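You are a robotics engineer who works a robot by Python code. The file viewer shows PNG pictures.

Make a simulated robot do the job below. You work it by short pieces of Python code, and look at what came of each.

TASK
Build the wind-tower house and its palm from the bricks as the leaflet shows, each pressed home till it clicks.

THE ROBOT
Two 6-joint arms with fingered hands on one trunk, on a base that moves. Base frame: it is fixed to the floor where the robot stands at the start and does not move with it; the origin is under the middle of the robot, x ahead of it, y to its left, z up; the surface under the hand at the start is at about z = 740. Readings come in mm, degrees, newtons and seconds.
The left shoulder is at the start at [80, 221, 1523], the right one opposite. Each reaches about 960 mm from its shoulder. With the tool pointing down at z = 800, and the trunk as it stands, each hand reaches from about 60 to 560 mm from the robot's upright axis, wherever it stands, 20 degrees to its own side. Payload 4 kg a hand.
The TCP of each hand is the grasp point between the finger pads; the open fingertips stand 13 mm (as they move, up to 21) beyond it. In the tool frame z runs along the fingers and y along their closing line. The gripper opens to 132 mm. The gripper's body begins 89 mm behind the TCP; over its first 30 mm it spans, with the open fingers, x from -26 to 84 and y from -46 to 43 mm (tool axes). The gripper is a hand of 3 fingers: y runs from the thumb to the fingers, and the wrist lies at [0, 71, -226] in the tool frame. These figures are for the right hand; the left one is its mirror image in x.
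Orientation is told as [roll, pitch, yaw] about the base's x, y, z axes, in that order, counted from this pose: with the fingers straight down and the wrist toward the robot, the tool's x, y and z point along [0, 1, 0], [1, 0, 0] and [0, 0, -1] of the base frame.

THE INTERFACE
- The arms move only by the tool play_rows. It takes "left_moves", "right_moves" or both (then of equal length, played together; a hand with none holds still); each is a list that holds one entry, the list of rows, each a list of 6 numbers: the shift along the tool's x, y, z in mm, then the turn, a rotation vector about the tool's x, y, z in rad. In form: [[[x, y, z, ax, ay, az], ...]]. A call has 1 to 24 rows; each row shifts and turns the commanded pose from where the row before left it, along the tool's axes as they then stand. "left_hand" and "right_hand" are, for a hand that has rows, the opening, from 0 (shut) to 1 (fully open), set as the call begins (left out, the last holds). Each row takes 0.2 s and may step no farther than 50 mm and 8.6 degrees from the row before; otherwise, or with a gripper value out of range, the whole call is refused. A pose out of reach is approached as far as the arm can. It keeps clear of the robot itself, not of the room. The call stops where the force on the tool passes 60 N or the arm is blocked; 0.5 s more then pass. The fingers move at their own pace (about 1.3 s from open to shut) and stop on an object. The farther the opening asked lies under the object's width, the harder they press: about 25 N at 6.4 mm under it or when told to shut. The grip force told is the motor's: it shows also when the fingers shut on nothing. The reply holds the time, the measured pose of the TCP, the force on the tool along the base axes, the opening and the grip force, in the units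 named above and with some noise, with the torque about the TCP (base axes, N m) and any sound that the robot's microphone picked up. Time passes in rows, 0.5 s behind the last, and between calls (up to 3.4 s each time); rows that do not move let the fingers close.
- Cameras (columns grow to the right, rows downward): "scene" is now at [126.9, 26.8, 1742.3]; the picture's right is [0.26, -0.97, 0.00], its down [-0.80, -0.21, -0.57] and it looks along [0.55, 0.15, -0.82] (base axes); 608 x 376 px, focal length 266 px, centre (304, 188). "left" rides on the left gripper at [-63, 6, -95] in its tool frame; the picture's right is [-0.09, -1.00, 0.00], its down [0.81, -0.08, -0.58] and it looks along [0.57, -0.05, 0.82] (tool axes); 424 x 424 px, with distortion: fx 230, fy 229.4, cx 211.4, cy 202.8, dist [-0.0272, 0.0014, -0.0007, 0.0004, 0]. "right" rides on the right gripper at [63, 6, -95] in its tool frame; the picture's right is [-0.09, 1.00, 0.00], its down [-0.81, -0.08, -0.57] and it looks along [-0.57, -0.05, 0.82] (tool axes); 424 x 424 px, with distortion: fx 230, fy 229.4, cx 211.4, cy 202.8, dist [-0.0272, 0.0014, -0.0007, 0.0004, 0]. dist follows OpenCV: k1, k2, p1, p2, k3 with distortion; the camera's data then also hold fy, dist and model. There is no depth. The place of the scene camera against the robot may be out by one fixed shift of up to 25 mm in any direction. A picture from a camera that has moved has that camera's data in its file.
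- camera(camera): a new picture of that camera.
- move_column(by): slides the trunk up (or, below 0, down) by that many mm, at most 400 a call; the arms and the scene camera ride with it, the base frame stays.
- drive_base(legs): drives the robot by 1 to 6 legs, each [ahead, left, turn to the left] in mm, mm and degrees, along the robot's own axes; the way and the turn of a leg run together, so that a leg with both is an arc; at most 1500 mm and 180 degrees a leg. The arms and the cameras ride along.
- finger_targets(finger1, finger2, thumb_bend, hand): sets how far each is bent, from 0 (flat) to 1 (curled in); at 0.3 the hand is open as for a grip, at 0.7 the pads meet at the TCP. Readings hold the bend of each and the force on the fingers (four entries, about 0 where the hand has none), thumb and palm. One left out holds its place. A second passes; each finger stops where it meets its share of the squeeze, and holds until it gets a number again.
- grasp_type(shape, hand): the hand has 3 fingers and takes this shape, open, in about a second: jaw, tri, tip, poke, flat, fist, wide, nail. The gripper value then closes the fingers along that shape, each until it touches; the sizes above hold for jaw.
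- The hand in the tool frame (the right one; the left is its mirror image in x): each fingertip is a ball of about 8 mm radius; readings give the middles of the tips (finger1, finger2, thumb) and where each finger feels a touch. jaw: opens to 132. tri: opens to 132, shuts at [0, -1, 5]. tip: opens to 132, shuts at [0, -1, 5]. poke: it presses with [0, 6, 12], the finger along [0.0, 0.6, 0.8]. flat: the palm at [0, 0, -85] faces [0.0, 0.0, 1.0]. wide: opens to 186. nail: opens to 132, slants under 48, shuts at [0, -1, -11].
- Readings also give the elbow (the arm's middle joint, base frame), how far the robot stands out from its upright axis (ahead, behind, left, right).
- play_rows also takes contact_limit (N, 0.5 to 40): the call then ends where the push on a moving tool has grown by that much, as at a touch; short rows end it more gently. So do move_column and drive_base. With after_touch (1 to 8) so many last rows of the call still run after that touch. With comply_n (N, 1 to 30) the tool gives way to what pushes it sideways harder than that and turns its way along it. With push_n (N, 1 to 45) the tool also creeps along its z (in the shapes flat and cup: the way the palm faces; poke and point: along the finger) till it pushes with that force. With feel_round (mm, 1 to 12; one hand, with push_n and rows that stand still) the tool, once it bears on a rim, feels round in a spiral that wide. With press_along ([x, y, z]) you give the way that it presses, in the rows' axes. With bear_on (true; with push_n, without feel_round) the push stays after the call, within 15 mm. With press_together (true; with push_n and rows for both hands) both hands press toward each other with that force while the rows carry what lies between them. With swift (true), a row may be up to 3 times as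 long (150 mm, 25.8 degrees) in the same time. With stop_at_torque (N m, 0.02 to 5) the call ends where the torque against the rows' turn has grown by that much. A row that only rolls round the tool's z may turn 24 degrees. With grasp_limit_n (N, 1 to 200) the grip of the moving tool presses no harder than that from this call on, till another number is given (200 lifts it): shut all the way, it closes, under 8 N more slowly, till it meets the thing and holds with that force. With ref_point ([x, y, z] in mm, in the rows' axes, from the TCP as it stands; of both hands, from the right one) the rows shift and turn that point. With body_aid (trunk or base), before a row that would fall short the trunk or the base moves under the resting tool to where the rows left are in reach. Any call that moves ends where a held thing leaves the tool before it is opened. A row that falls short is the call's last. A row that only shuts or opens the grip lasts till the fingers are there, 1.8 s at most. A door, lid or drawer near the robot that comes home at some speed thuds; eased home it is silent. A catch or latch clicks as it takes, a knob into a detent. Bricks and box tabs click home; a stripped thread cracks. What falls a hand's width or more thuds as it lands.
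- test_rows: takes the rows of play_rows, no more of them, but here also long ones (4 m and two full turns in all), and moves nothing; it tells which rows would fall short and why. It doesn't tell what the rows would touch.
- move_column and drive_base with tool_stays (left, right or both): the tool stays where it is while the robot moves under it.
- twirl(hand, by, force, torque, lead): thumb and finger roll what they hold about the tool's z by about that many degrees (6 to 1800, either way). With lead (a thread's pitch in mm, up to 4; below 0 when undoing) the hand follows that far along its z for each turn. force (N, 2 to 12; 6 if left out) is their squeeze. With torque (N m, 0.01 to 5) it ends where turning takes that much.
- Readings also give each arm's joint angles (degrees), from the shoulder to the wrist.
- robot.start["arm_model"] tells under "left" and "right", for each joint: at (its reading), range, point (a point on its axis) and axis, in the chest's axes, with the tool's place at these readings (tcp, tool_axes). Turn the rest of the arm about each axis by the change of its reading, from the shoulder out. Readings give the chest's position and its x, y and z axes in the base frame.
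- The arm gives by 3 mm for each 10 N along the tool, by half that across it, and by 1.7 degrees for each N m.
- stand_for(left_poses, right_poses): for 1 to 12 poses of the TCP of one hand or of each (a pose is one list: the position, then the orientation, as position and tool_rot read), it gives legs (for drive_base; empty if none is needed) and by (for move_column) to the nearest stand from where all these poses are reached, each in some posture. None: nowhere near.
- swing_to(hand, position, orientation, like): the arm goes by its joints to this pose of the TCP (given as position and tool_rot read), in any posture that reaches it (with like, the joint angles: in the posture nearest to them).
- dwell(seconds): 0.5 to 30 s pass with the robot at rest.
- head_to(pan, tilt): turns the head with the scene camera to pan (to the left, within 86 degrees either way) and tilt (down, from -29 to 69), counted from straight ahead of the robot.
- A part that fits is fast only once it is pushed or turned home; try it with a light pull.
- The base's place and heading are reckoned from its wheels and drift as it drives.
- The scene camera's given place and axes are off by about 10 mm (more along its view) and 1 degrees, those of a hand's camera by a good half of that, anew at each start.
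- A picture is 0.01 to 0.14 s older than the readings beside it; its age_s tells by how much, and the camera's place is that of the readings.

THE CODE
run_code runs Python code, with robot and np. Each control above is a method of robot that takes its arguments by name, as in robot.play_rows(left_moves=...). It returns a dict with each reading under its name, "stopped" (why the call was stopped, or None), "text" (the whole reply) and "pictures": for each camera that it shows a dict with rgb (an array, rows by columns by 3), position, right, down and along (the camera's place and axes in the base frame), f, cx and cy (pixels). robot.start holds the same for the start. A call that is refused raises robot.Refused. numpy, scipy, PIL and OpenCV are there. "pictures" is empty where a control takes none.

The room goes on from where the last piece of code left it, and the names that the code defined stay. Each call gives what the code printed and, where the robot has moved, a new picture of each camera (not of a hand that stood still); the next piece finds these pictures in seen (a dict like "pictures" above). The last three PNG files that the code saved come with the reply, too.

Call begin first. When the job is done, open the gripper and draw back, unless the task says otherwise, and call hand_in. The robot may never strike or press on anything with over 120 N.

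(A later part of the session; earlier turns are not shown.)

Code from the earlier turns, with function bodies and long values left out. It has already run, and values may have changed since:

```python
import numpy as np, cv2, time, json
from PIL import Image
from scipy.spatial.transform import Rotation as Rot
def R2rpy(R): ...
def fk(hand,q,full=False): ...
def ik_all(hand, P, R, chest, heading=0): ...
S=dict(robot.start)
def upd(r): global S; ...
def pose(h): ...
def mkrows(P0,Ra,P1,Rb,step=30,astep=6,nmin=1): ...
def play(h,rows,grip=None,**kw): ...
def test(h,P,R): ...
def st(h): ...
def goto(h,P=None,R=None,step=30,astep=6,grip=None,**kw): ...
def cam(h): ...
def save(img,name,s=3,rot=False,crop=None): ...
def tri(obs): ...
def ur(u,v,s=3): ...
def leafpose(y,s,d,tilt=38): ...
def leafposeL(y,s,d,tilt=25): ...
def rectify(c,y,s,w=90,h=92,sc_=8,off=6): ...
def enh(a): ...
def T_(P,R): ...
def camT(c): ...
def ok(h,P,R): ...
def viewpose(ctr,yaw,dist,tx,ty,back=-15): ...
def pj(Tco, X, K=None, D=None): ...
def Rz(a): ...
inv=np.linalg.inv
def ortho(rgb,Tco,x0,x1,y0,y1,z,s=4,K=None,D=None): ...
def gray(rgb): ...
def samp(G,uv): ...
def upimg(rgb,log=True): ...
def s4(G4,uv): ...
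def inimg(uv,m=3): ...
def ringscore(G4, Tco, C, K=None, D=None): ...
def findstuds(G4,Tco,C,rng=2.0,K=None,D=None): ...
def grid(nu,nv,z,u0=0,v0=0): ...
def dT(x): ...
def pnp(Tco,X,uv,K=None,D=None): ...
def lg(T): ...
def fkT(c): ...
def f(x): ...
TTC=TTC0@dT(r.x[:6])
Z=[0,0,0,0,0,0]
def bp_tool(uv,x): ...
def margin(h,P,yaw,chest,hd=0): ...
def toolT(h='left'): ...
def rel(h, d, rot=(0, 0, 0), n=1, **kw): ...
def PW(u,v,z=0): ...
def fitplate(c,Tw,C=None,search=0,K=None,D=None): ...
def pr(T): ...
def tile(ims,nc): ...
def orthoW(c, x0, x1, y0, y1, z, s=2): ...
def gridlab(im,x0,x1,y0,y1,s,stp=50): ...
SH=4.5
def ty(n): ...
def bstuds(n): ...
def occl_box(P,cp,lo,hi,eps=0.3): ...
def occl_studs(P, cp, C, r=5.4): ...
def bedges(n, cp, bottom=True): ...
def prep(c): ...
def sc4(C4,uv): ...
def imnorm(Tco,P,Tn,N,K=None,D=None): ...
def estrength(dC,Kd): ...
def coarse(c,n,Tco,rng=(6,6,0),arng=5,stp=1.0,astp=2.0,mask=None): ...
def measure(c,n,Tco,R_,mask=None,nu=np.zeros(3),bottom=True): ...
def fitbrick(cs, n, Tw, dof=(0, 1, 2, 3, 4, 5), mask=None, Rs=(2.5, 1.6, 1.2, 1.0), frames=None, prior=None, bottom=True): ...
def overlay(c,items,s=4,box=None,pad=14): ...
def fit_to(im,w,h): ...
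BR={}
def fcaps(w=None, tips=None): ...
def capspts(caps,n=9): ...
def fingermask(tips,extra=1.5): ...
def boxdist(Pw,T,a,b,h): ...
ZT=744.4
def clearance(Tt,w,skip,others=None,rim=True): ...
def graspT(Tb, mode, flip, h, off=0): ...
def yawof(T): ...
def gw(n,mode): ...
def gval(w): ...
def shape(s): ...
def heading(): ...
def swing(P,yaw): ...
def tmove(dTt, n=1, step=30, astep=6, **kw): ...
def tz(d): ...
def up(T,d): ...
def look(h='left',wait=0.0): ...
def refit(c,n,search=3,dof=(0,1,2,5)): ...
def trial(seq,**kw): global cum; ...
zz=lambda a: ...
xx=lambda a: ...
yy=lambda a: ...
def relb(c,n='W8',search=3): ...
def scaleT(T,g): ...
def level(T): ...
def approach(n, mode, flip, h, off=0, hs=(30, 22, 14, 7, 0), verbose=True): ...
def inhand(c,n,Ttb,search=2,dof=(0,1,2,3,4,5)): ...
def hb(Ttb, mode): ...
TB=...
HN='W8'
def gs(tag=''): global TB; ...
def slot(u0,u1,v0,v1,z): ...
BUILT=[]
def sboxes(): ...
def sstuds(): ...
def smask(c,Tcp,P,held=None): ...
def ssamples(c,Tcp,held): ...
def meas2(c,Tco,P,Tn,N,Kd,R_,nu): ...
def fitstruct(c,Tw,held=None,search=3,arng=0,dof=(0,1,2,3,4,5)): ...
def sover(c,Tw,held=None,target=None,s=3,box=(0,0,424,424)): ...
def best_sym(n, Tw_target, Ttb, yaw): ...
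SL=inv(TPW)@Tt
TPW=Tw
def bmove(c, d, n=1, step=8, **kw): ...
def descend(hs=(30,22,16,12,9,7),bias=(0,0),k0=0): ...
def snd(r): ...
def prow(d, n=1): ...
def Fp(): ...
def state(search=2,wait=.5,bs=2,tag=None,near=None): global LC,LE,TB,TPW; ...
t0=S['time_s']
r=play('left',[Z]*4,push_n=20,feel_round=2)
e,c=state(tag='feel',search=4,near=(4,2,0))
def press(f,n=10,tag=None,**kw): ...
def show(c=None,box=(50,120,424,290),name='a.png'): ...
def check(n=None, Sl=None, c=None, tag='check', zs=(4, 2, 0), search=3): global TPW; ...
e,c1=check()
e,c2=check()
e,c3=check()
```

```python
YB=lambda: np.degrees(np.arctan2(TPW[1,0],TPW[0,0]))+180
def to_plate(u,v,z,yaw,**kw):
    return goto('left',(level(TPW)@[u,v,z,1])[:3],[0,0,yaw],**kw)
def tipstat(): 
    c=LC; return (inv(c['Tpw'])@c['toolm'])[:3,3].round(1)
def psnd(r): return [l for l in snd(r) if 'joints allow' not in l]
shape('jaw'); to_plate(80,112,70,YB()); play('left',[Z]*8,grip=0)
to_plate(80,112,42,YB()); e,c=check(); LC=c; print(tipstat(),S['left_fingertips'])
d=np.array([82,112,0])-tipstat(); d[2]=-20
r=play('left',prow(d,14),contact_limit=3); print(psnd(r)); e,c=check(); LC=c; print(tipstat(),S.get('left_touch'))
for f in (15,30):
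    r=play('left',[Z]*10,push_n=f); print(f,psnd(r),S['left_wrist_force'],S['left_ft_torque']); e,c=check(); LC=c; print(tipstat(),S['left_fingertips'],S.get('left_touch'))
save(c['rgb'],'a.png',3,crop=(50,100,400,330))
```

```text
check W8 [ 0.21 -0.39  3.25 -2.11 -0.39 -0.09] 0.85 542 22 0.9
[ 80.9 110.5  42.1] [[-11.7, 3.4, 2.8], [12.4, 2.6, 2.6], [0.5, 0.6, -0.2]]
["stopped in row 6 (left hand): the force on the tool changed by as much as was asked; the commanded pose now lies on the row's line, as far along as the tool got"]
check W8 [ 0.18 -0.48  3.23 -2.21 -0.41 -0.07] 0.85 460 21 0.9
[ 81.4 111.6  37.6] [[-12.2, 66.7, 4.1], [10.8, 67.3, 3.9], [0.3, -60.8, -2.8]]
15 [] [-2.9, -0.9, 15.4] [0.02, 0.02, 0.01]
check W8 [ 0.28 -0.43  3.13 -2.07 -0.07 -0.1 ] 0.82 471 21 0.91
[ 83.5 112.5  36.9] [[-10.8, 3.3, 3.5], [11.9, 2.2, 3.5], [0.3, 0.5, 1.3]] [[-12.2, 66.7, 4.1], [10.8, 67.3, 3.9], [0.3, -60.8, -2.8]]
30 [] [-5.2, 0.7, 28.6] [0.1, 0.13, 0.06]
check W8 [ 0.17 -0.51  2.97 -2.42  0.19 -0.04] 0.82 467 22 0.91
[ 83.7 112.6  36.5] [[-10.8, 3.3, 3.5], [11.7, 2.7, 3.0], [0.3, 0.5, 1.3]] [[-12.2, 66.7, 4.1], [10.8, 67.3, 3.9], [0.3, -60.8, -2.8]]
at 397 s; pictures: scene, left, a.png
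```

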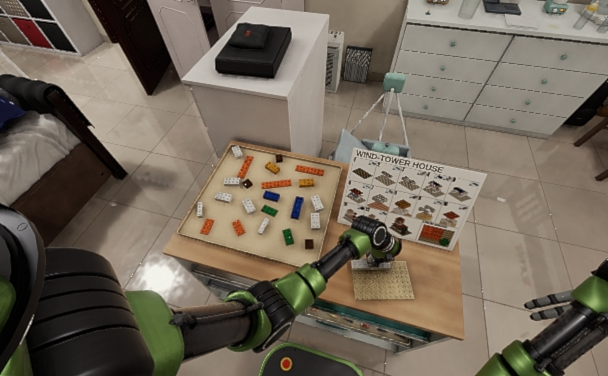

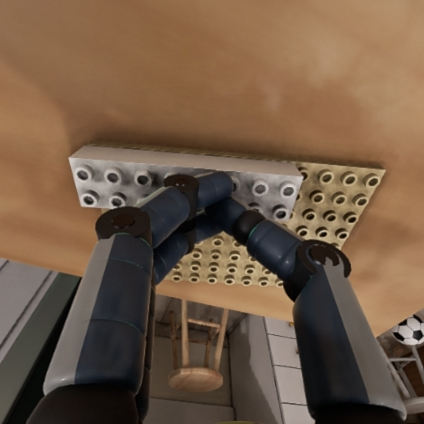

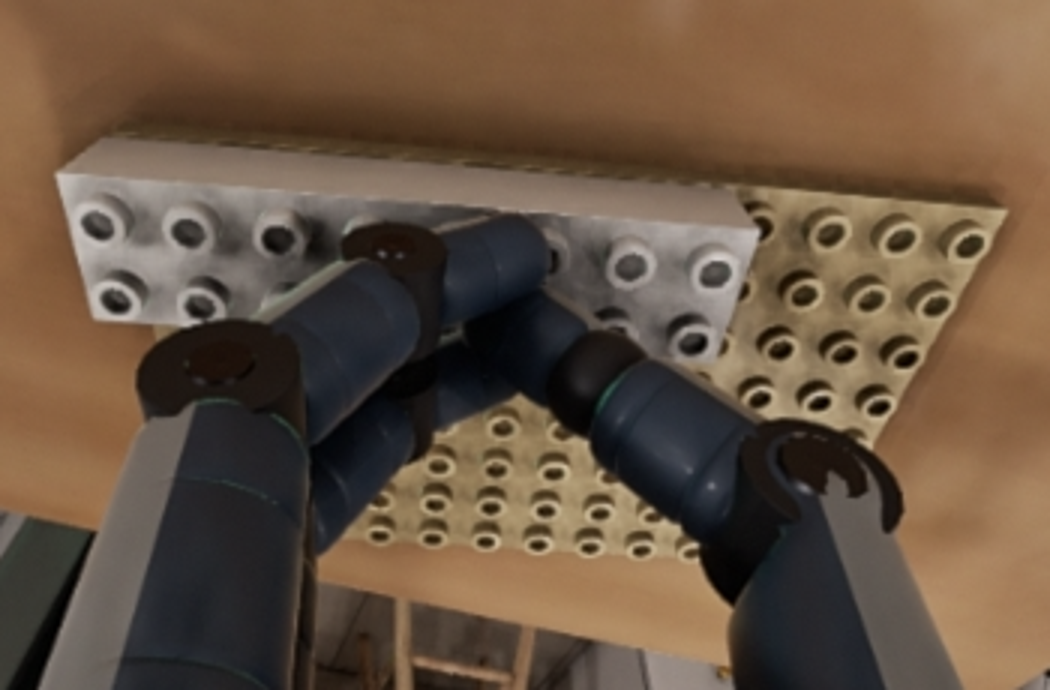

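```python
def upd(r):
    if 'left_position' in r:
        for k in ('left_touch','left_mean force','right_touch'): S.pop(k,None)
    S.update({k:v for k,v in r.items() if k!='pictures'}); return r
r=play('left',[Z]*12,push_n=42); print(psnd(r),S['left_wrist_force'],S['left_ft_torque']); e,c=check(); LC=c; print(tipstat(),S['left_fingertips'],S.get('left_touch'),S['left_finger forces'])
```

```text
[] [-6.5, 2.1, 42.6] [0.19, 0.17, 0.02]
check W8 [ 0.1  -0.5   1.98 -2.5   1.43 -0.  ] 0.78 422 24 0.92
[ 84.4 112.7  34.7] [[-12.2, 3.3, 3.5], [11.7, 2.7, 3.0], [0.3, 0.5, 1.3]] [[-7.2, 5.2, 5.4], [7.3, 5.2, 6.1], None] [19.8, 27.1, 0.1, 0.0, 0.1, 0.0]
at 400 s; pictures: scene
```

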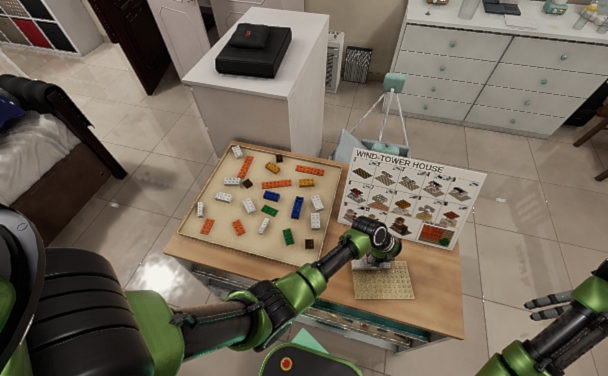

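```python
def tip_press(u,v,f,lift=8,n=12,top=None):
    # move the shut fingertips to (u,v) and press
    global LC
    play('left',prow([0,0,-0.0]) +[Z]*3,push_n=2) if abs(S['left_wrist_force'][2])>4 else None
    play('left',prow([0,0,lift],2)); c=look(wait=.3); Tw,_=fitstruct(c,TPW,(HN,inv(c['toolm'])@TPW@tz(2)@SL),search=2); p_=(inv(Tw)@c['toolm'])[:3,3]
    d=np.array([u,v,p_[2]])-p_; play('left',prow(d,int(np.linalg.norm(d)/20)+1))
    r=play('left',prow([0,0,-lift-8],12),contact_limit=3)
    r=play('left',[Z]*n,push_n=f); print('press',u,v,f,psnd(r),S['left_wrist_force'],S['left_ft_torque'],S['left_finger forces'][:2]); e,c=check(); LC=c; print('   tcp',tipstat()); return e
tip_press(40,111,42)
```

```text
Traceback (most recent call last):
  File "code58", line 10, in <module>
    tip_press(40,111,42)
    ~~~~~~~~~^^^^^^^^^^^
  File "code58", line 6, in tip_press
    play('left',prow([0,0,lift],2)); c=look(wait=.3); Tw,_=fitstruct(c,TPW,(HN,inv(c['toolm'])@TPW@tz(2)@SL),search=2); p_=(inv(Tw)@c['toolm'])[:3,3]
                                       ~~~~^^^^^^^^^
  File "code37", line 54, in look
    if wait: upd(robot.dwell(seconds=wait))
                 ~~~~~~~~~~~^^^^^^^^^^^^^^
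Refused: 0.3 is not a number from 0.5 to 30
at 403 s; pictures: scene, right, left
```

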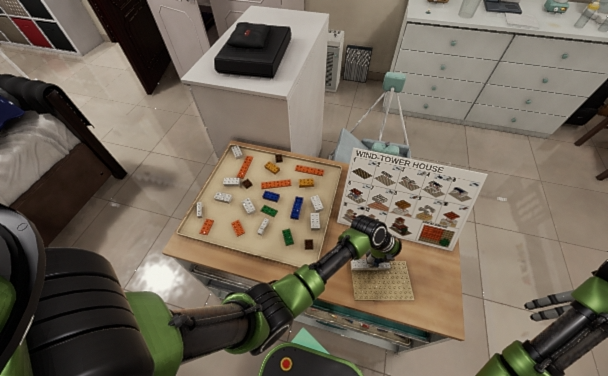

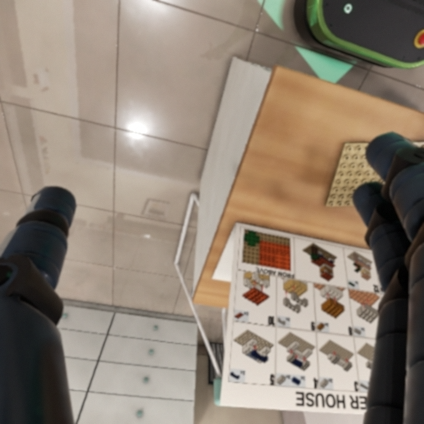

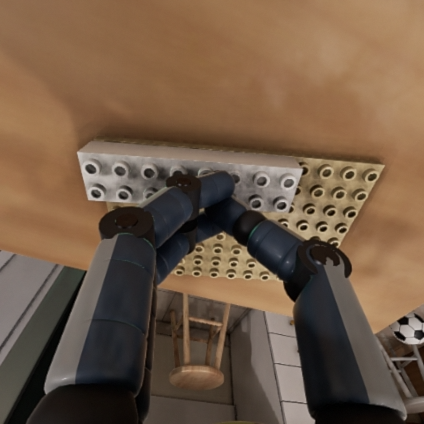

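```python
def unload(extra=0.):
    F=max(S['left_wrist_force'][2],0); d=F*0.33+extra
    if d>1: play('left',[[0,0,-d/3,0,0,0]]*3)
def tip_press(u,v,f,lift=7,n=12):
    global LC,TPW
    unload(lift); c=look(wait=.5); Tw,_=fitstruct(c,TPW,(HN,inv(c['toolm'])@TPW@tz(2)@SL),search=2); TPW=Tw; p_=(inv(Tw)@c['toolm'])[:3,3]
    d=np.array([u,v,p_[2]])-p_; play('left',prow(d,int(np.linalg.norm(d)/20)+1))
    r=play('left',prow([0,0,-lift-10],14),contact_limit=3)
    r=play('left',[Z]*n,push_n=f); print('press',u,v,f,psnd(r),S['left_wrist_force'],S['left_ft_torque'],S['left_finger forces'][:2]); e,c=check(); LC=c; print('   tcp',tipstat()); return e
st('left'); tip_press(42,111,42,lift=3)
```

```text
left P [728.5, -100.9, 786.7] rot [0.2, 0.1, 105.5] F [-0.1, -0.3, 0.1] w 0.0 gf 19.1 q [-33, 15, 0, 71, 30, -57, 129] stop None
press 42 111 42 [] [-6.1, -3.3, 41.9] [0.16, 0.22, -0.01] [0.0, 0.0]
check W8 [ 0.12 -0.02  0.48 -0.71 -0.28  0.06] 0.88 484 25 0.94
   tcp [ 47.9 112.1  32.4]
at 414 s; pictures: scene, right, left
```

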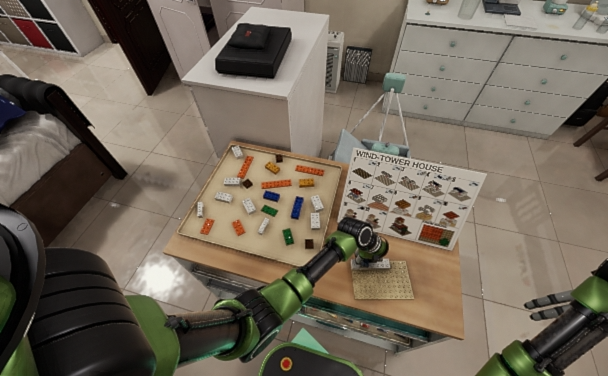

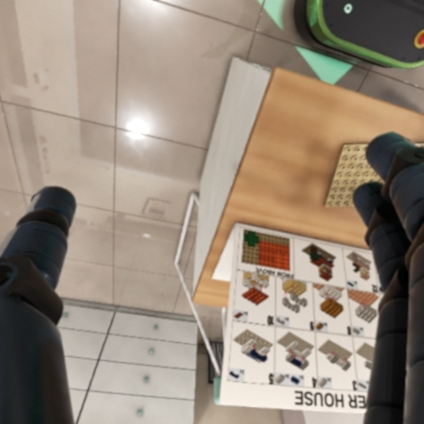

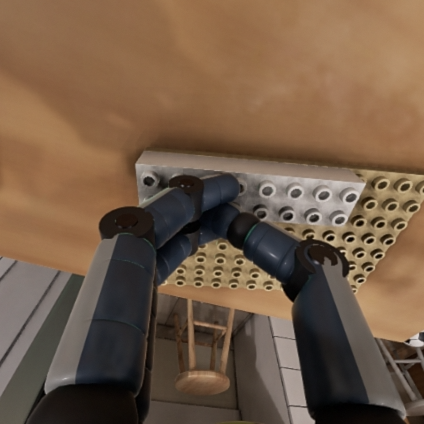

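```python
tip_press(90,111,42); print(S['text'])
```

```text
press 90 111 42 [] [-8.5, 9.4, 41.0] [0.35, 0.17, -0.03] [0.0, 56.0]
check W8 [ 1.62 -0.32 -1.63  0.79 -3.61 -0.4 ] 0.46 465 13 0.28
   tcp [ 81.1 110.6  31.6]
time_s: 421.3
left_position: [730.0, -107.1, 777.5]
left_tool_rot: [-0.4, 0.1, 105.8]
left_wrist_force: [-8.3, 10.5, 40.8]
left_mean force: [-8.57, 9.35, 40.84]
left_ft_torque: [0.29, 0.19, -0.02]
left_grip_width: 0.0
left_gripper_force: 24.8
left_shape: jaw
left_bend: [0.74, 0.73, 0.7]
left_finger forces: [0.0, 58.1, 0.1, 0.0, 0.0, 0.0]
left_fingertips: [[-11.6, -0.3, 1.7], [12.0, 0.7, 1.8], [0.3, 4.2, 0.5]]
left_touch: [-, [8.5, 2.8, 7.1], -]
left_joint angles: [-33.9, 16.9, 0.0, 66.4, 30.3, -54.5, 128.2]
left_elbow: [432.8, 149.6, 1080.7]
right_position: [629.4, -470.4, 1028.1]
right_tool_rot: [-0.2, 0.0, 110.2]
right_wrist_force: [-0.1, -0.3, 0.1]
right_mean force: [-0.15, 0.12, 0.14]
right_ft_torque: [-0.01, -0.04, 0.0]
right_grip_width: 131.8
right_gripper_force: 0.1
right_shape: jaw
right_bend: [0.3, 0.3, 0.3]
right_finger forces: [0.0, 0.1, 0.0, 0.0, 0.0, 0.0]
right_fingertips: [[13.2, 74.2, 5.1], [-12.0, 74.3, 4.7], [-0.1, -75.0, 3.5]]
right_joint angles: [33.1, 4.9, 0.0, 126.1, -22.7, -96.6, -153.1]
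right_elbow: [369.6, -250.5, 1056.6]
trunk travel left (down, up): [-681.0, 159.0]
robot x, y, heading: [231.6, 7.6, -0.1]
stands out: [583.0, 290.0, 321.0, 564.0]
chest position: [228.2, 9.9, 1428.2]
chest axes: [[1.0, -0.0014, 0.0023], [0.0014, 1.0, -0.0006], [-0.0023, 0.0007, 1.0]]
head pan, tilt: [15.1, 55.3]
at 421 s; pictures: scene, left
```

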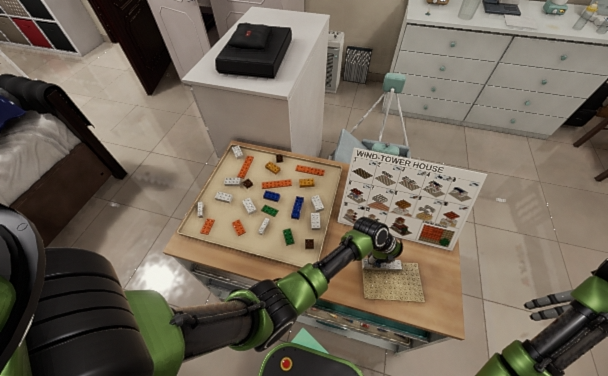

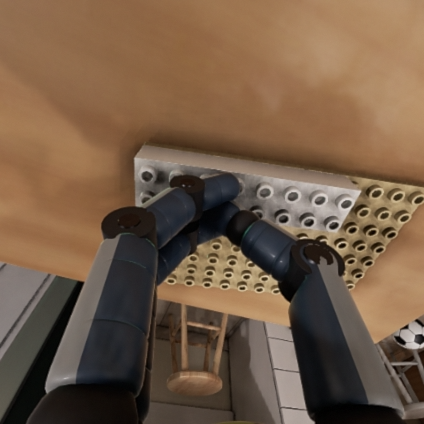

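```python
unload(12); print(S['left_position'],S['left_wrist_force']); rel('left',[0,0,45],n=3); play('left',[Z]*6,grip=1); c=look(wait=.5); st('left')
Image.fromarray(gridlab(orthoW(c,580,820,-320,-20,750,3),580,820,-320,-20,3,20)).save('a.png')
```

```text
[727.6, -106.2, 785.2] [0.1, -0.5, -1.4]
left P [729.8, -109.3, 829.7] rot [-0.1, 0.0, 105.7] F [-0.1, 0.2, 0.6] w 131.6 gf 0.0 q [-34, 15, 0, 78, 28, -63, 134] stop None
at 426 s; pictures: scene, right, left, a.png
```

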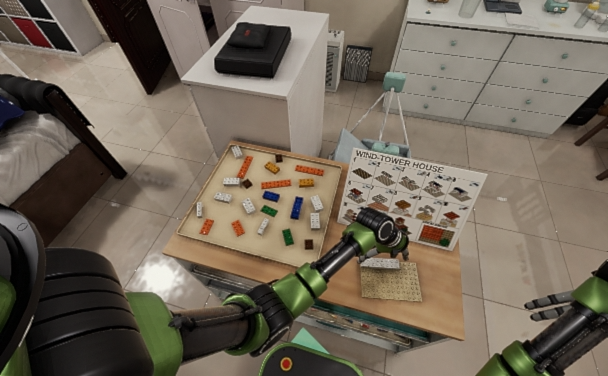

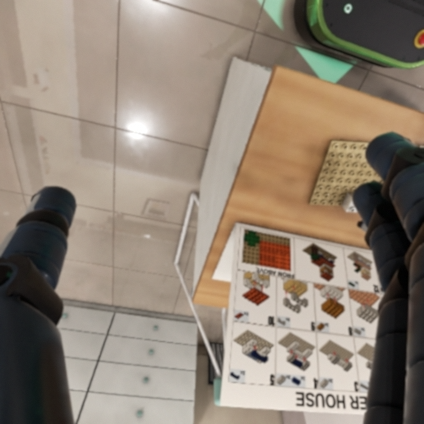

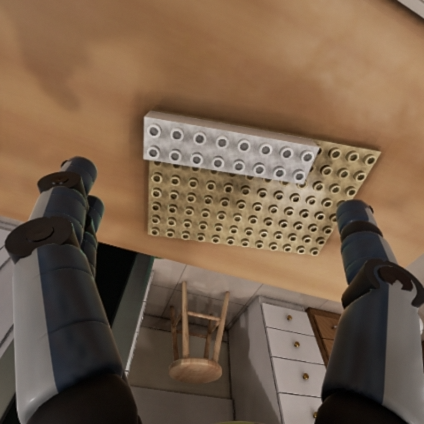

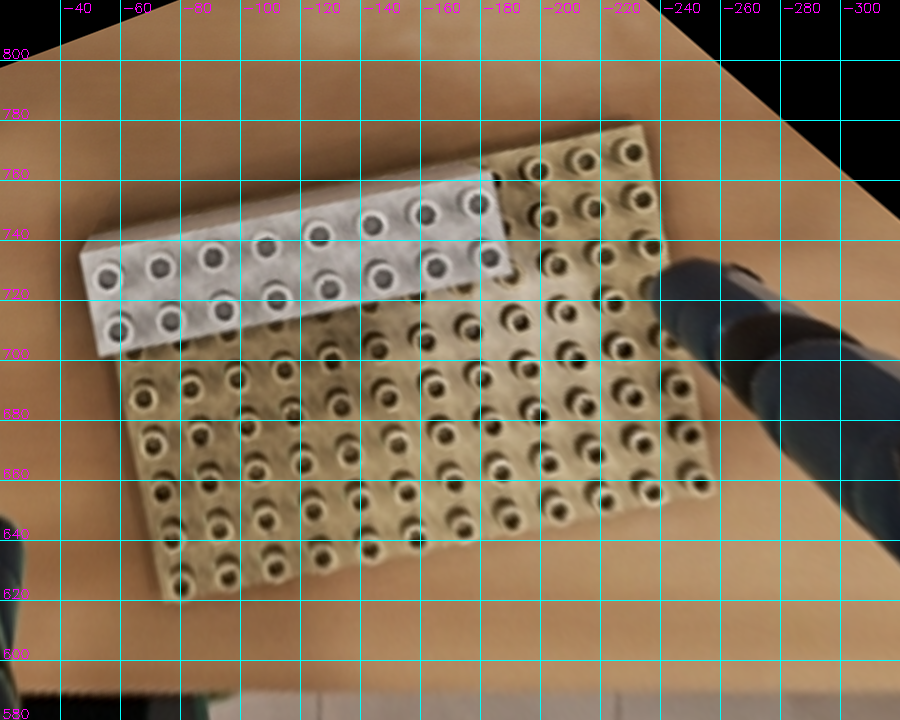

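```python
TPW=T_([614.5,-74,745.7],Rz(-78.6)); Tw,q=fitstruct(c,TPW,(HN,inv(c['toolm'])@TPW@SL),search=4,arng=1.4); TPW=Tw; print(pr(TPW),q)
e,c=check(c=c); Image.fromarray(sover(c,TPW,(HN,inv(c['toolm'])@c['Bw']),None,s=4,box=(100,90,400,280))).save('a.png')
```

```text
[615.16 -74.2  745.94  -0.01  -0.05 -78.55] {'studs': 67, 'mad': 0.19, 'inl': 0.9}
check W8 [ 0.15 -0.19  0.3  -0.92 -0.31  0.06] 0.94 822 67 0.9
at 426 s; pictures: a.png
```

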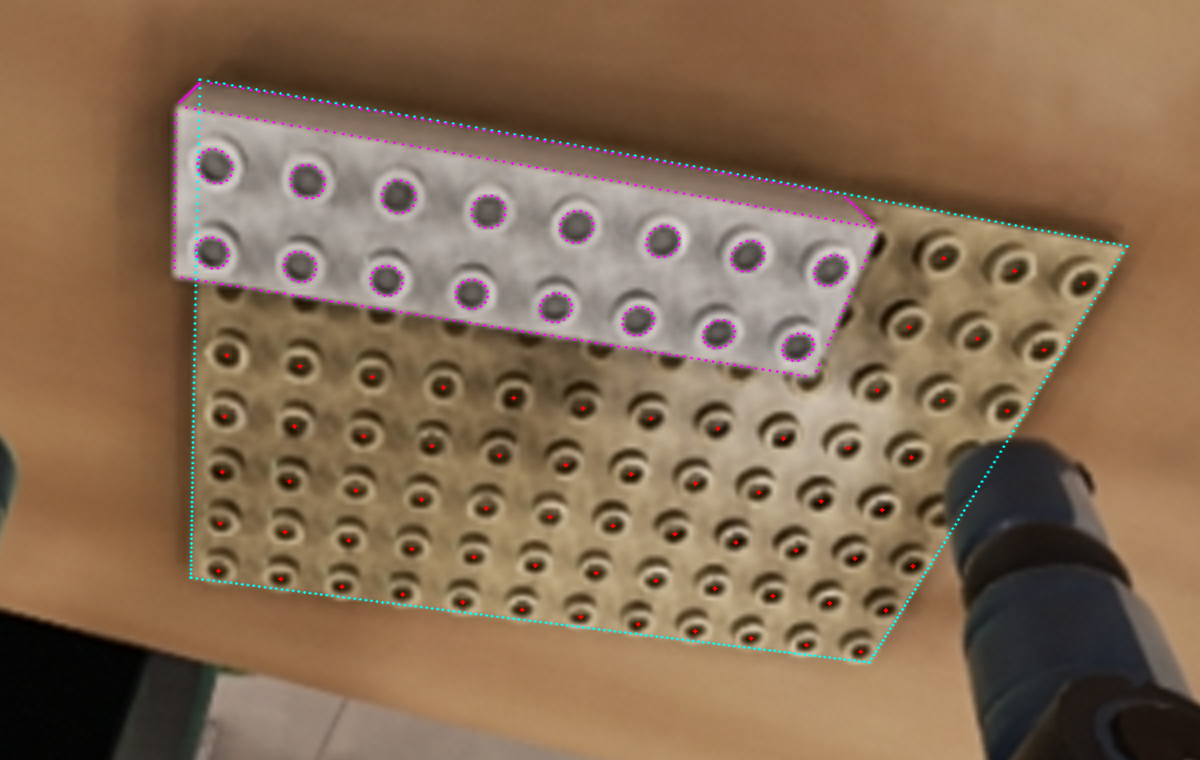

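```python
SOUNDS=[]
def upd(r):
    if 'left_position' in r:
        for k in ('left_touch','left_mean force','right_touch'): S.pop(k,None)
        for l in r['text'].split('\n'):
            if l.strip() and not l.startswith(('left_','right_','time_s','trunk','robot x','stands out','chest','head pan','stopped in row')) and 'joints allow' not in l:
                print('  >>',r['time_s'],l); SOUNDS.append((r['time_s'],l))
    S.update({k:v for k,v in r.items() if k!='pictures'}); return r
def unload(extra=0.):
    F=max(S['left_wrist_force'][2],0); d=F*0.42+extra
    if d>1: play('left',[[0,0,-d/3,0,0,0]]*3)
def where(search=2):
    global TPW
    c=look(wait=.5); Tw,q=fitstruct(c,TPW,(HN,inv(c['toolm'])@TPW@tz(1)@SL),search=search)
    if q['inl']<.7: raise RuntimeError('lost the plate %s'%q)
    TPW=Tw; return (inv(Tw)@c['toolm'])[:3,3]
def tip_press(u,v,f,n=12,back=True):
    # shut fingertips; the brick's stud tops are at ztop
    global LC
    ztop=SL[2,3]+ty(HN)[2]+SH; zs=ztop+11+14
    p_=where()
    if p_[2]<zs-3: play('left',prow([0,0,zs-p_[2]],2)); p_=where()
    d=np.array([u,v,zs])-p_; play('left',prow(d,int(np.linalg.norm(d)/20)+1)); p_=where()
    d=np.array([u,v,ztop+1])-p_; r=play('left',prow([d[0],d[1],-4],1)+prow([0,0,d[2]+4],14),contact_limit=3)
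    r=play('left',[Z]*n,push_n=f); print('press',u,v,f,S['left_wrist_force'],S['left_ft_torque'],S['left_finger forces'][:2]); e,c=check(); LC=c; print('   tcp',tipstat())
    if back: unload(16)
    return e
play('left',[Z]*8,grip=0); to_plate(96,111,60,YB())
tip_press(96,111,42); e,c=check()
```

```text
press 96 111 42 [-7.8, 4.0, 40.7] [0.25, 0.08, 0.1] [27.8, 0.0]
check W8 [ 0.27 -0.06  0.36 -1.23  0.2  -0.07] 0.89 423 21 0.91
   tcp [ 99.8 112.9  32.8]
check W8 [ 0.39 -0.17 -0.   -1.52 -0.02 -0.08] 0.87 559 20 0.9
at 443 s; pictures: scene, left
```

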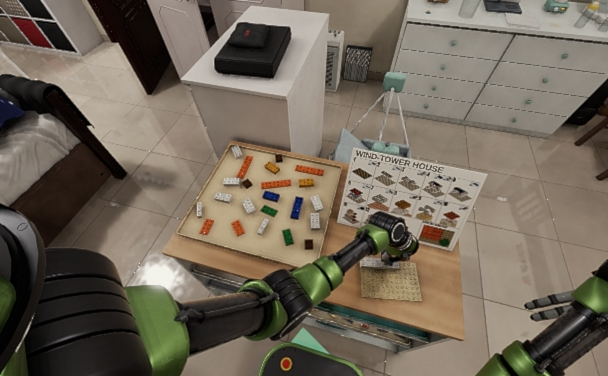

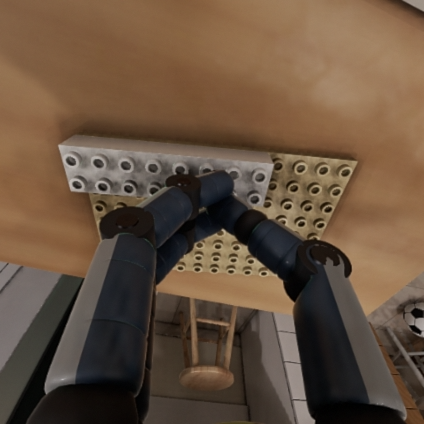

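```python
print([k for k in S if not k.startswith('right_')])
rel('left',[0,0,25]); play('left',[Z]*6,grip=1); cs=[]
for u,v,z,yaw in ((64,100,60,YB()),(64,80,70,YB()),(64,110,60,140)):
    to_plate(u,v,z,yaw); e,c=check(); cs.append(c)
```

```text
['stopped', 'text', 'time_s', 'left_position', 'left_tool_rot', 'left_wrist_force', 'left_ft_torque', 'left_grip_width', 'left_gripper_force', 'left_shape', 'left_bend', 'left_finger forces', 'left_fingertips', 'left_joint angles', 'left_elbow', 'trunk travel left (down, up)', 'robot x, y, heading', 'stands out', 'chest position', 'chest axes', 'head pan, tilt', 'pictures', 'arm_model', "right joints allow a turn about the tool's z of", "left joints allow a turn about the tool's z of", 'stopped in row 11 (left hand)', 'stopped in row 6 (left hand)', 'the left tool went since the first touch', 'left hand out of reach, approached as far as the arm can', 'stopped in row 3 (left hand)', 'stopped in row 10 (left hand)', 'left_mean force']
check W8 [ 0.07 -0.28  0.15 -1.35  0.01  0.04] 0.95 818 63 0.91
check W8 [ 0.09 -0.24  0.18 -1.29 -0.02  0.05] 0.95 826 66 0.9
  >> 450.5 left hand out of reach, approached as far as the arm can: row 7 (row 7: joint 6 at its end (1 is at the shoulder); short by 2.0 mm and 4.0 degrees)
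check W8 [ 0.12 -0.2   0.15 -1.3  -0.09  0.07] 0.94 816 63 0.89
at 451 s; pictures: scene, left
```

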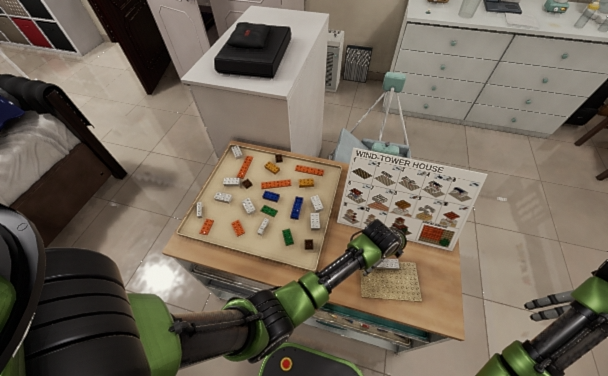

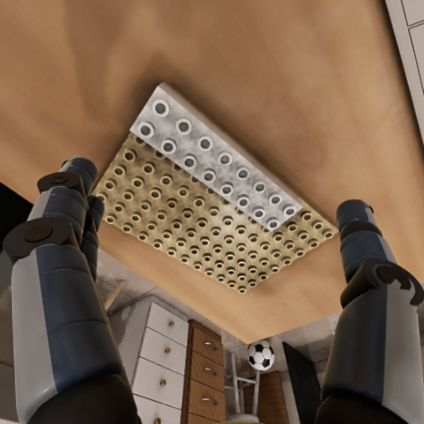

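```python
to_plate(64,96,60,YB()); play('left',[Z]*8,grip=0); st('left')
tip_press(64,94,42); e,c=check()
```

```text
left P [722.1, -118.7, 807.6] rot [-0.1, 0.4, 101.4] F [0.6, -0.2, 0.4] w 0.0 gf 25.0 q [-35, 16, 0, 73, 31, -61, 128] stop None
  >> 466.3 heard: click
press 64 94 42 [-7.0, 7.8, 40.5] [0.29, -0.33, 0.12] [71.5, 0.0]
check W8 [ 0.07 -0.28  0.07 -0.39  0.06  0.02] 0.9 684 21 0.93
   tcp [63.4 93.2 30.2]
check W8 [ 0.09 -0.2   0.09 -0.38  0.05  0.01] 0.93 763 26 0.92
at 468 s; pictures: scene, left
```

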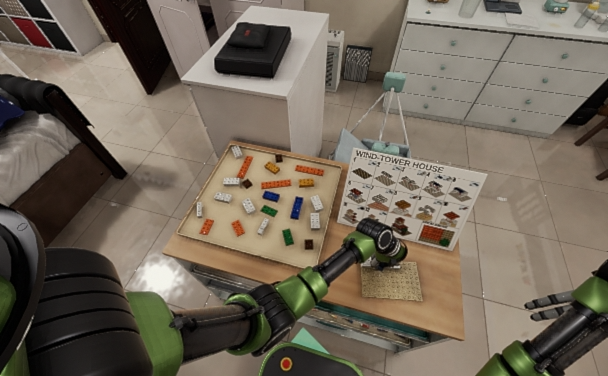

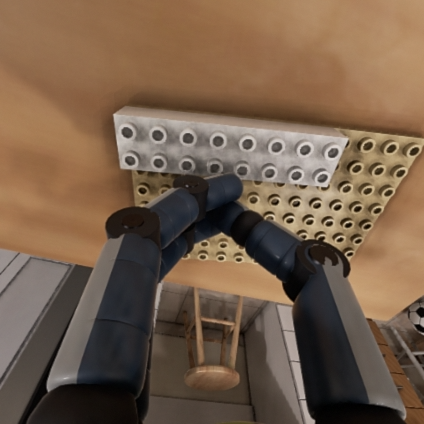

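```python
BUILT.append(('W8',SL.copy()))
rel('left',[0,0,60],n=3); play('left',[Z]*4,grip=.4)
for n in BR: BR[n][2,3]=ZT
def options(n,chest=None):
    out=[]
    for mode in 'we':
        for flip in (0,1):
            h=15 if ty(n)[2]>10 else 8.3
            G=graspT(BR[n],mode,flip,h); y=yawof(G)
            if abs(y)<45: continue
            m=margin('left',G[:3,3],y,chest or S['chest position']); cl=clearance(G,gw(n,mode)+8,n)
            out.append('%s%d y%4d m%s %s'%(mode,flip,y,m and (m[0],m[1][2]),cl[0]))
    return out
for n in BR: print(n,BR[n][:2,3].round(),' | '.join(options(n)))
```

```text
W4a [836. 141.] w0 y 107 m(46, 56) (8.1, 'rim') | w1 y -72 m(22, 24) (4.0, 'rim') | e1 y-162 m(34, 66) (-4.6, 'W4b')
W4b [915. 154.] w0 y 124 m(24, 26) (11.7, 'BA') | w1 y -55 mNone (16.8, 'rim') | e1 y-145 m(31, 33) (-7.3, 'W4a')
W4c [830. 412.] w0 y 135 m(47, 49) (24.2, 'B4') | e0 y  45 mNone (25.6, 'G4a') | e1 y-134 m(34, 61) (14.2, 'G4a')
W4d [841. 529.] w0 y-179 m(35, 37) (22.8, 'W4e') | e0 y  90 mNone (27.6, 'W4c') | e1 y -89 mNone (28.6, 'W4c')
W4e [925. 529.] w1 y-164 mNone (8.2, 'O8a') | e0 y -74 mNone (-6.7, 'N2b') | e1 y 105 mNone (-2.8, 'N2b')
W4f [1090.  578.] w0 y 132 mNone (9.0, 'rim') | w1 y -47 mNone (1.3, 'rim') | e1 y-137 mNone (-3.3, 'rim')
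B4 [900. 342.] w0 y 178 m(16, 46) (7.4, 'G4a') | e0 y  88 mNone (12.2, 'O8b') | e1 y -91 mNone (22.5, 'O8b')
BA [876. 225.] w0 y  93 m(24, 26) (22.4, 'W4a') | w1 y -86 mNone (14.0, 'W4a') | e1 y-176 m(-1, 59) (23.7, 'G4b')
O8a [1024.  511.] w0 y  92 mNone (17.5, 'W4f') | w1 y -87 mNone (29.4, 'W4f') | e1 y-177 mNone (-5.0, 'W4e')
O8b [969. 345.] w1 y-156 mNone (3.5, 'B4') | e0 y -66 mNone (10.2, 'Y4b') | e1 y 113 mNone (10.3, 'Y4b')
O8c [1080.  229.] w1 y-178 mNone (6.7, 'Y4b') | e0 y -88 mNone (26.2, 'rim') | e1 y  91 mNone (29.4, 'rim')
O4a [706. 534.] w0 y  93 m(17, 38) (9.5, 'A4b') | w1 y -86 m(49, 66) (21.6, 'A4b') | e1 y-176 m(44, 71) (-1.7, 'rim')
O4b [733. 417.] w0 y 136 m(40, 71) (28.3, 'W4c') | e0 y  46 m(4, 45) (36.2, 'W4c') | e1 y-133 m(27, 80) (30.1, 'rim')
G4a [837. 329.] w0 y 169 m(28, 64) (-4.5, 'A4a') | e0 y  79 m(12, 14) (2.2, 'W4c') | e1 y-100 m(45, 51) (11.5, 'W4c')
G4b [750. 223.] w0 y 122 m(45, 79) (28.8, 'N2a') | w1 y -57 m(10, 61) (16.8, 'N2a') | e1 y-147 m(41, 83) (27.9, 'N2a')
Y4a [1045.  390.] w0 y 157 mNone (4.9, 'N2c') | e0 y  67 mNone (32.4, 'N2c') | e1 y-112 mNone (24.5, 'O8b')
Y4b [1004.  222.] w1 y-159 mNone (25.4, 'O8c') | e0 y -69 mNone (11.9, 'O8b') | e1 y 110 mNone (12.5, 'O8b')
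A4a [762. 324.] w0 y  83 m(17, 61) (34.6, 'W4c') | w1 y -96 m(36, 72) (33.2, 'G4b') | e1 y 173 m(21, 82) (7.1, 'G4a')
A4b [763. 593.] w0 y 118 mNone (-0.1, 'rim') | w1 y -61 m(10, 12) (5.9, 'rim') | e1 y-151 m(12, 53) (3.9, 'rim')
N2a [739. 138.] w0 y 107 m(42, 80) (6.3, 'rim') | w1 y -72 m(10, 64) (2.2, 'rim') | e1 y-162 m(36, 85) (14.0, 'rim')
N2b [934. 462.] w0 y 146 mNone (-2.1, 'W4e') | e0 y  56 mNone (-3.1, 'W4e') | e1 y-123 mNone (6.2, 'W4e')
N2c [1106.  378.] w0 y 114 mNone (2.1, 'rim') | w1 y -65 mNone (-7.9, 'rim') | e1 y-155 mNone (-6.9, 'rim')
at 471 s; pictures: scene, left
```

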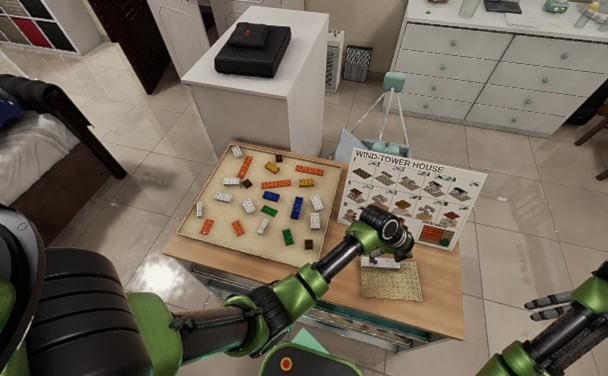

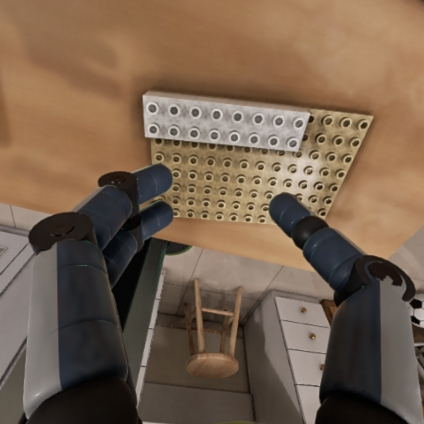

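```python
def ztravel():
    top=max([hi[2] for lo,hi in sboxes()]+[0])+SH
    return max(745.7+top+22+30,840.)
def cyaw(): return S['left_tool_rot'][2]
def relyaw(y): return (y+180)%360-180
def travel(P,R,z=None):
    # free-air way: up, round the leaflet's corner, across
    P=np.array(P,float); z=max(z or ztravel(),P[2]); P0,Ra=pose('left'); y1=R2rpy(R)[2]
    if P0[2]<z-8: goto('left',[P0[0],P0[1],z],Ra,step=20)
    P0,Ra=pose('left'); way=[]
    if (P0[1]-60)*(P[1]-60)<0:
        if P0[1]>60 and P0[0]>790: way.append([770,max(P0[1]-60,190),z])
        if P[1]>60 and P[0]>790: way.append([770,max(P[1]-60,190),z])
    same=(np.sign(cyaw())==np.sign(y1))
    if not same:
        print('  swing',cyaw(),y1); W=[S['chest position'][0]+500,S['chest position'][1]+250,z+60]
        if P0[1]>60 and P0[0]>790: goto('left',[790,max(P0[1],200),z],Ra)
        goto('left',W,[0,0,float(np.sign(cyaw())*110)]); swing(W,float(np.sign(y1)*110))
        if P[1]>60 and P[0]>790: way=[[790,max(P[1],200),z]]
        else: way=[]
    for w in way:
        r=goto('left',w,[0,0,(cyaw()+y1)/2])
    t=test('left',[P[0],P[1],z],R)
    if 'every row' not in t: raise RuntimeError(t)
    r=goto('left',[P[0],P[1],z],R)
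    if z>P[2]+1: r=goto('left',P,R,step=20)
def pick(n,mode,flip,h=15,off=0,extra=8,go=True,close=True):
    global HN,TB,HM
    w=gw(n,mode); shape('wide' if w+extra>130 else 'jaw')
    G=graspT(BR[n],mode,flip,h,off); print(n,pr(G)[:3],round(yawof(G)),clearance(G,w+extra,n))
    play('left',[Z],grip=gval(w+extra))
    if go: travel(up(G,45)[:3,3],G[:3,:3])
    if not approach(n,mode,flip,h,off,hs=(26,16,8,0),verbose=False): raise RuntimeError('approach stopped')
    HN=n; HM=mode; TB=inv(graspT(np.eye(4),mode,flip,h,off))
    if not close: return
    play('left',[Z]*8,grip=gval(max(w-28,0)),grasp_limit_n=25); gs('  shut')
    tmove(tz(-24),step=8); c=gs('  lifted'); del BR[n]; return c
def showhand(c,name='a.png'): Image.fromarray(overlay(c,[(HN,inv(TTC)@TB)],s=5,pad=35)).save(name)
c=pick('W4a','w',0); showhand(c)
```

```text
W4a [836.15 140.52 764.1 ] 107 [(8.1, 'rim'), (17.3, 'BA')]
  at grasp [-0.29 -1.04  0.07 -0.3   0.06 -0.34] 0.89
  shut [ 0.09 -0.96 19.67  2.92  0.28  0.19] 0.9 w 19.9 gf 25.5 ff [0.0, 0.1, 0.0, 0.0, 0.0, 0.1] [ 17.2   5.3  17.8   5.3 -19.2   3. ] touch None F [0.2, -0.1, 1.7]
  lifted [ 0.41 -0.85 19.8   3.41  0.58  0.26] 0.93 w 20.0 gf 24.7 ff [12.9, 12.5, 0.1, 0.1, 25.3, 0.0] [ 17.2   5.3  17.8   6.7 -17.5   2.9] touch [[-12.1, 15.3, 5.3], [12.1, 16.1, 4.7], [0.3, -16.2, 3.2]] F [-0.2, -0.2, 0.4]
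at 487 s; pictures: scene, left, a.png
```

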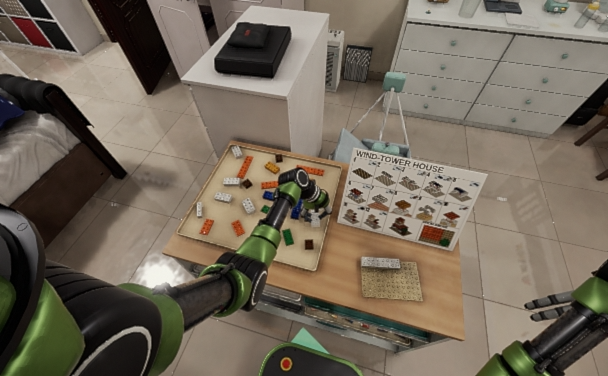

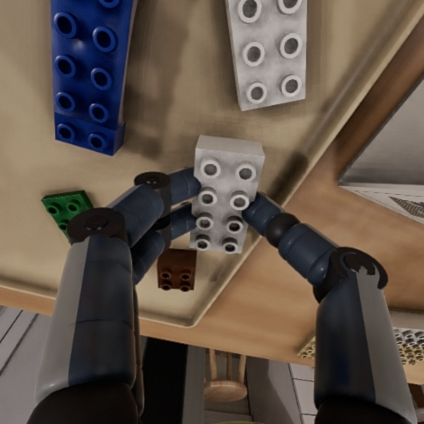

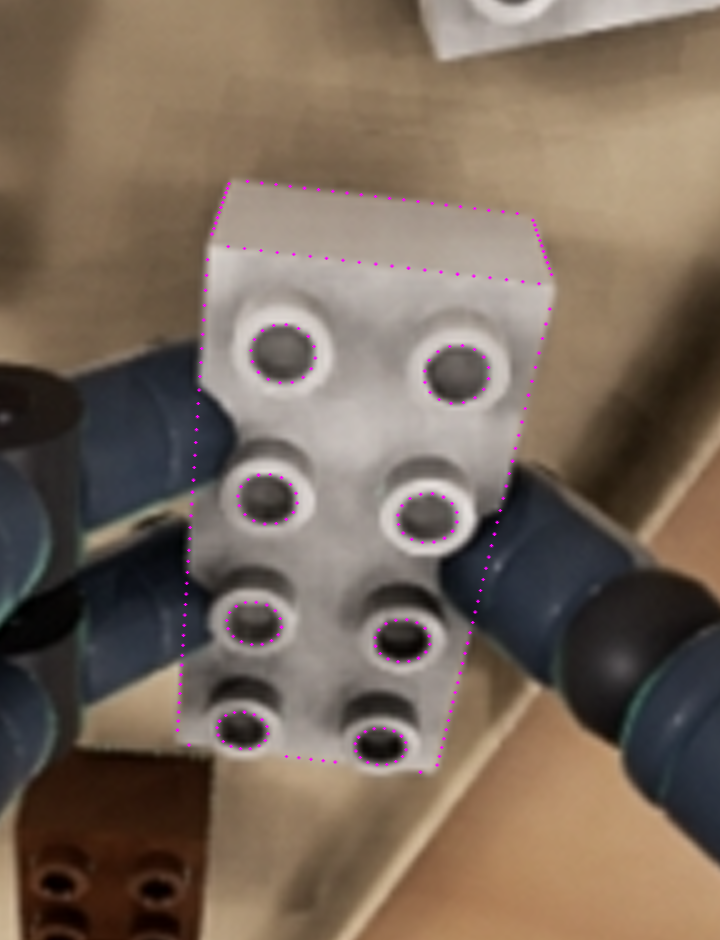

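```python
def carry(sl,yaw,hz=45):
    global SL,TPW
    Tt=best_sym(HN,level(TPW)@sl,TB,yaw); SL=inv(level(TPW))@Tt; G=Tt@inv(TB)
    ztop=max([hi[2] for lo,hi in sboxes()]+[0]); 
    travel(up(G,hz)[:3,3],G[:3,:3]); st('left')
    c=gs('  over'); Tw,q=fitstruct(c,TPW,(HN,TB),search=6,arng=1.4); print('  plate',pr(Tw),q,'moved',lg(inv(TPW)@Tw).round(1))
    if q['inl']<.7: raise RuntimeError('plate fit poor')
    TPW=Tw; return c
c=carry(slot(0,2,2,6,0),YB())
Image.fromarray(sover(c,TPW,(HN,TB),(HN,SL),s=3,box=(0,40,424,340))).save('a.png')
e,c=descend(hs=(32,26,20,15,11,8),bias=(0,-1.6)); show(box=(100,110,424,310),name='b.png')
```

```text
left P [683.7, -78.0, 811.1] rot [-0.4, -3.1, 102.0] F [-0.2, 0.4, 0.0] w 20.0 gf 24.6 q [-35, 8, 0, 84, 26, -66, 132] stop None
  over [ 0.2  -0.7  19.75  3.12  0.56  0.43] 0.91 w 20.0 gf 24.6 ff [12.8, 12.5, 0.0, 0.0, 25.3, 0.0] [ 17.2   5.3  17.8   6.7 -17.5   2.9] touch [[-11.7, 16.1, 5.4], [11.7, 16.8, 5.6], [0.1, -16.4, 3.8]] F [-0.2, 0.4, 0.0]
  plate [616.42 -75.97 746.22   0.11  -0.06 -78.45] {'studs': 48, 'mad': 0.21, 'inl': 0.9} moved [0.2 0.1 0.9 0.1 0.  0. ]
  None err [-0.5   1.5  44.72 -0.25  0.08 -0.01] hand [ 0.17 -0.68 19.71  3.08  0.54  0.44] 0.9 48 0.88 Fp [ 0.1  0.2 -0.3]
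  32 err [-0.33 -2.28 31.64  0.19  0.11  0.02] hand [ 0.2  -0.74 19.75  3.22  0.55  0.4 ] 0.91 42 0.88 Fp [-0.1  0.1 -0.1]
  26 err [ 0.61 -1.57 25.13  0.18  0.13  0.02] hand [ 0.21 -0.73 19.78  3.2   0.53  0.41] 0.93 40 0.88 Fp [ 0.3 -0.3  0.3]
  20 err [-0.49 -1.68 19.49  0.17  0.09  0.02] hand [ 0.25 -0.76 19.81  3.25  0.56  0.41] 0.93 37 0.87 Fp [-0.2 -0.2  0.2]
  15 err [ 0.26 -1.02 14.62  0.59  0.11  0.04] hand [-0.22 -0.69 19.4   3.21  0.14  0.38] 0.93 34 0.89 Fp [-0.3 -0.2  0.2]
  11 err [ 1.56 -0.53 11.05  0.35 -0.46  0.11] hand [-0.47 -0.72 19.21  3.33 -0.13  0.31] 0.86 32 0.88 Fp [ 0.1  0.  -0.2]
  end 8 err [ 1.32 -1.36  8.29  0.11 -0.05  0.1 ] hand [-0.26 -0.8  19.37  3.48  0.06  0.33] 0.85 31 0.9 Fp [ 0.1 -0.4  0. ]
at 501 s; pictures: scene, left, a.png, b.png
```

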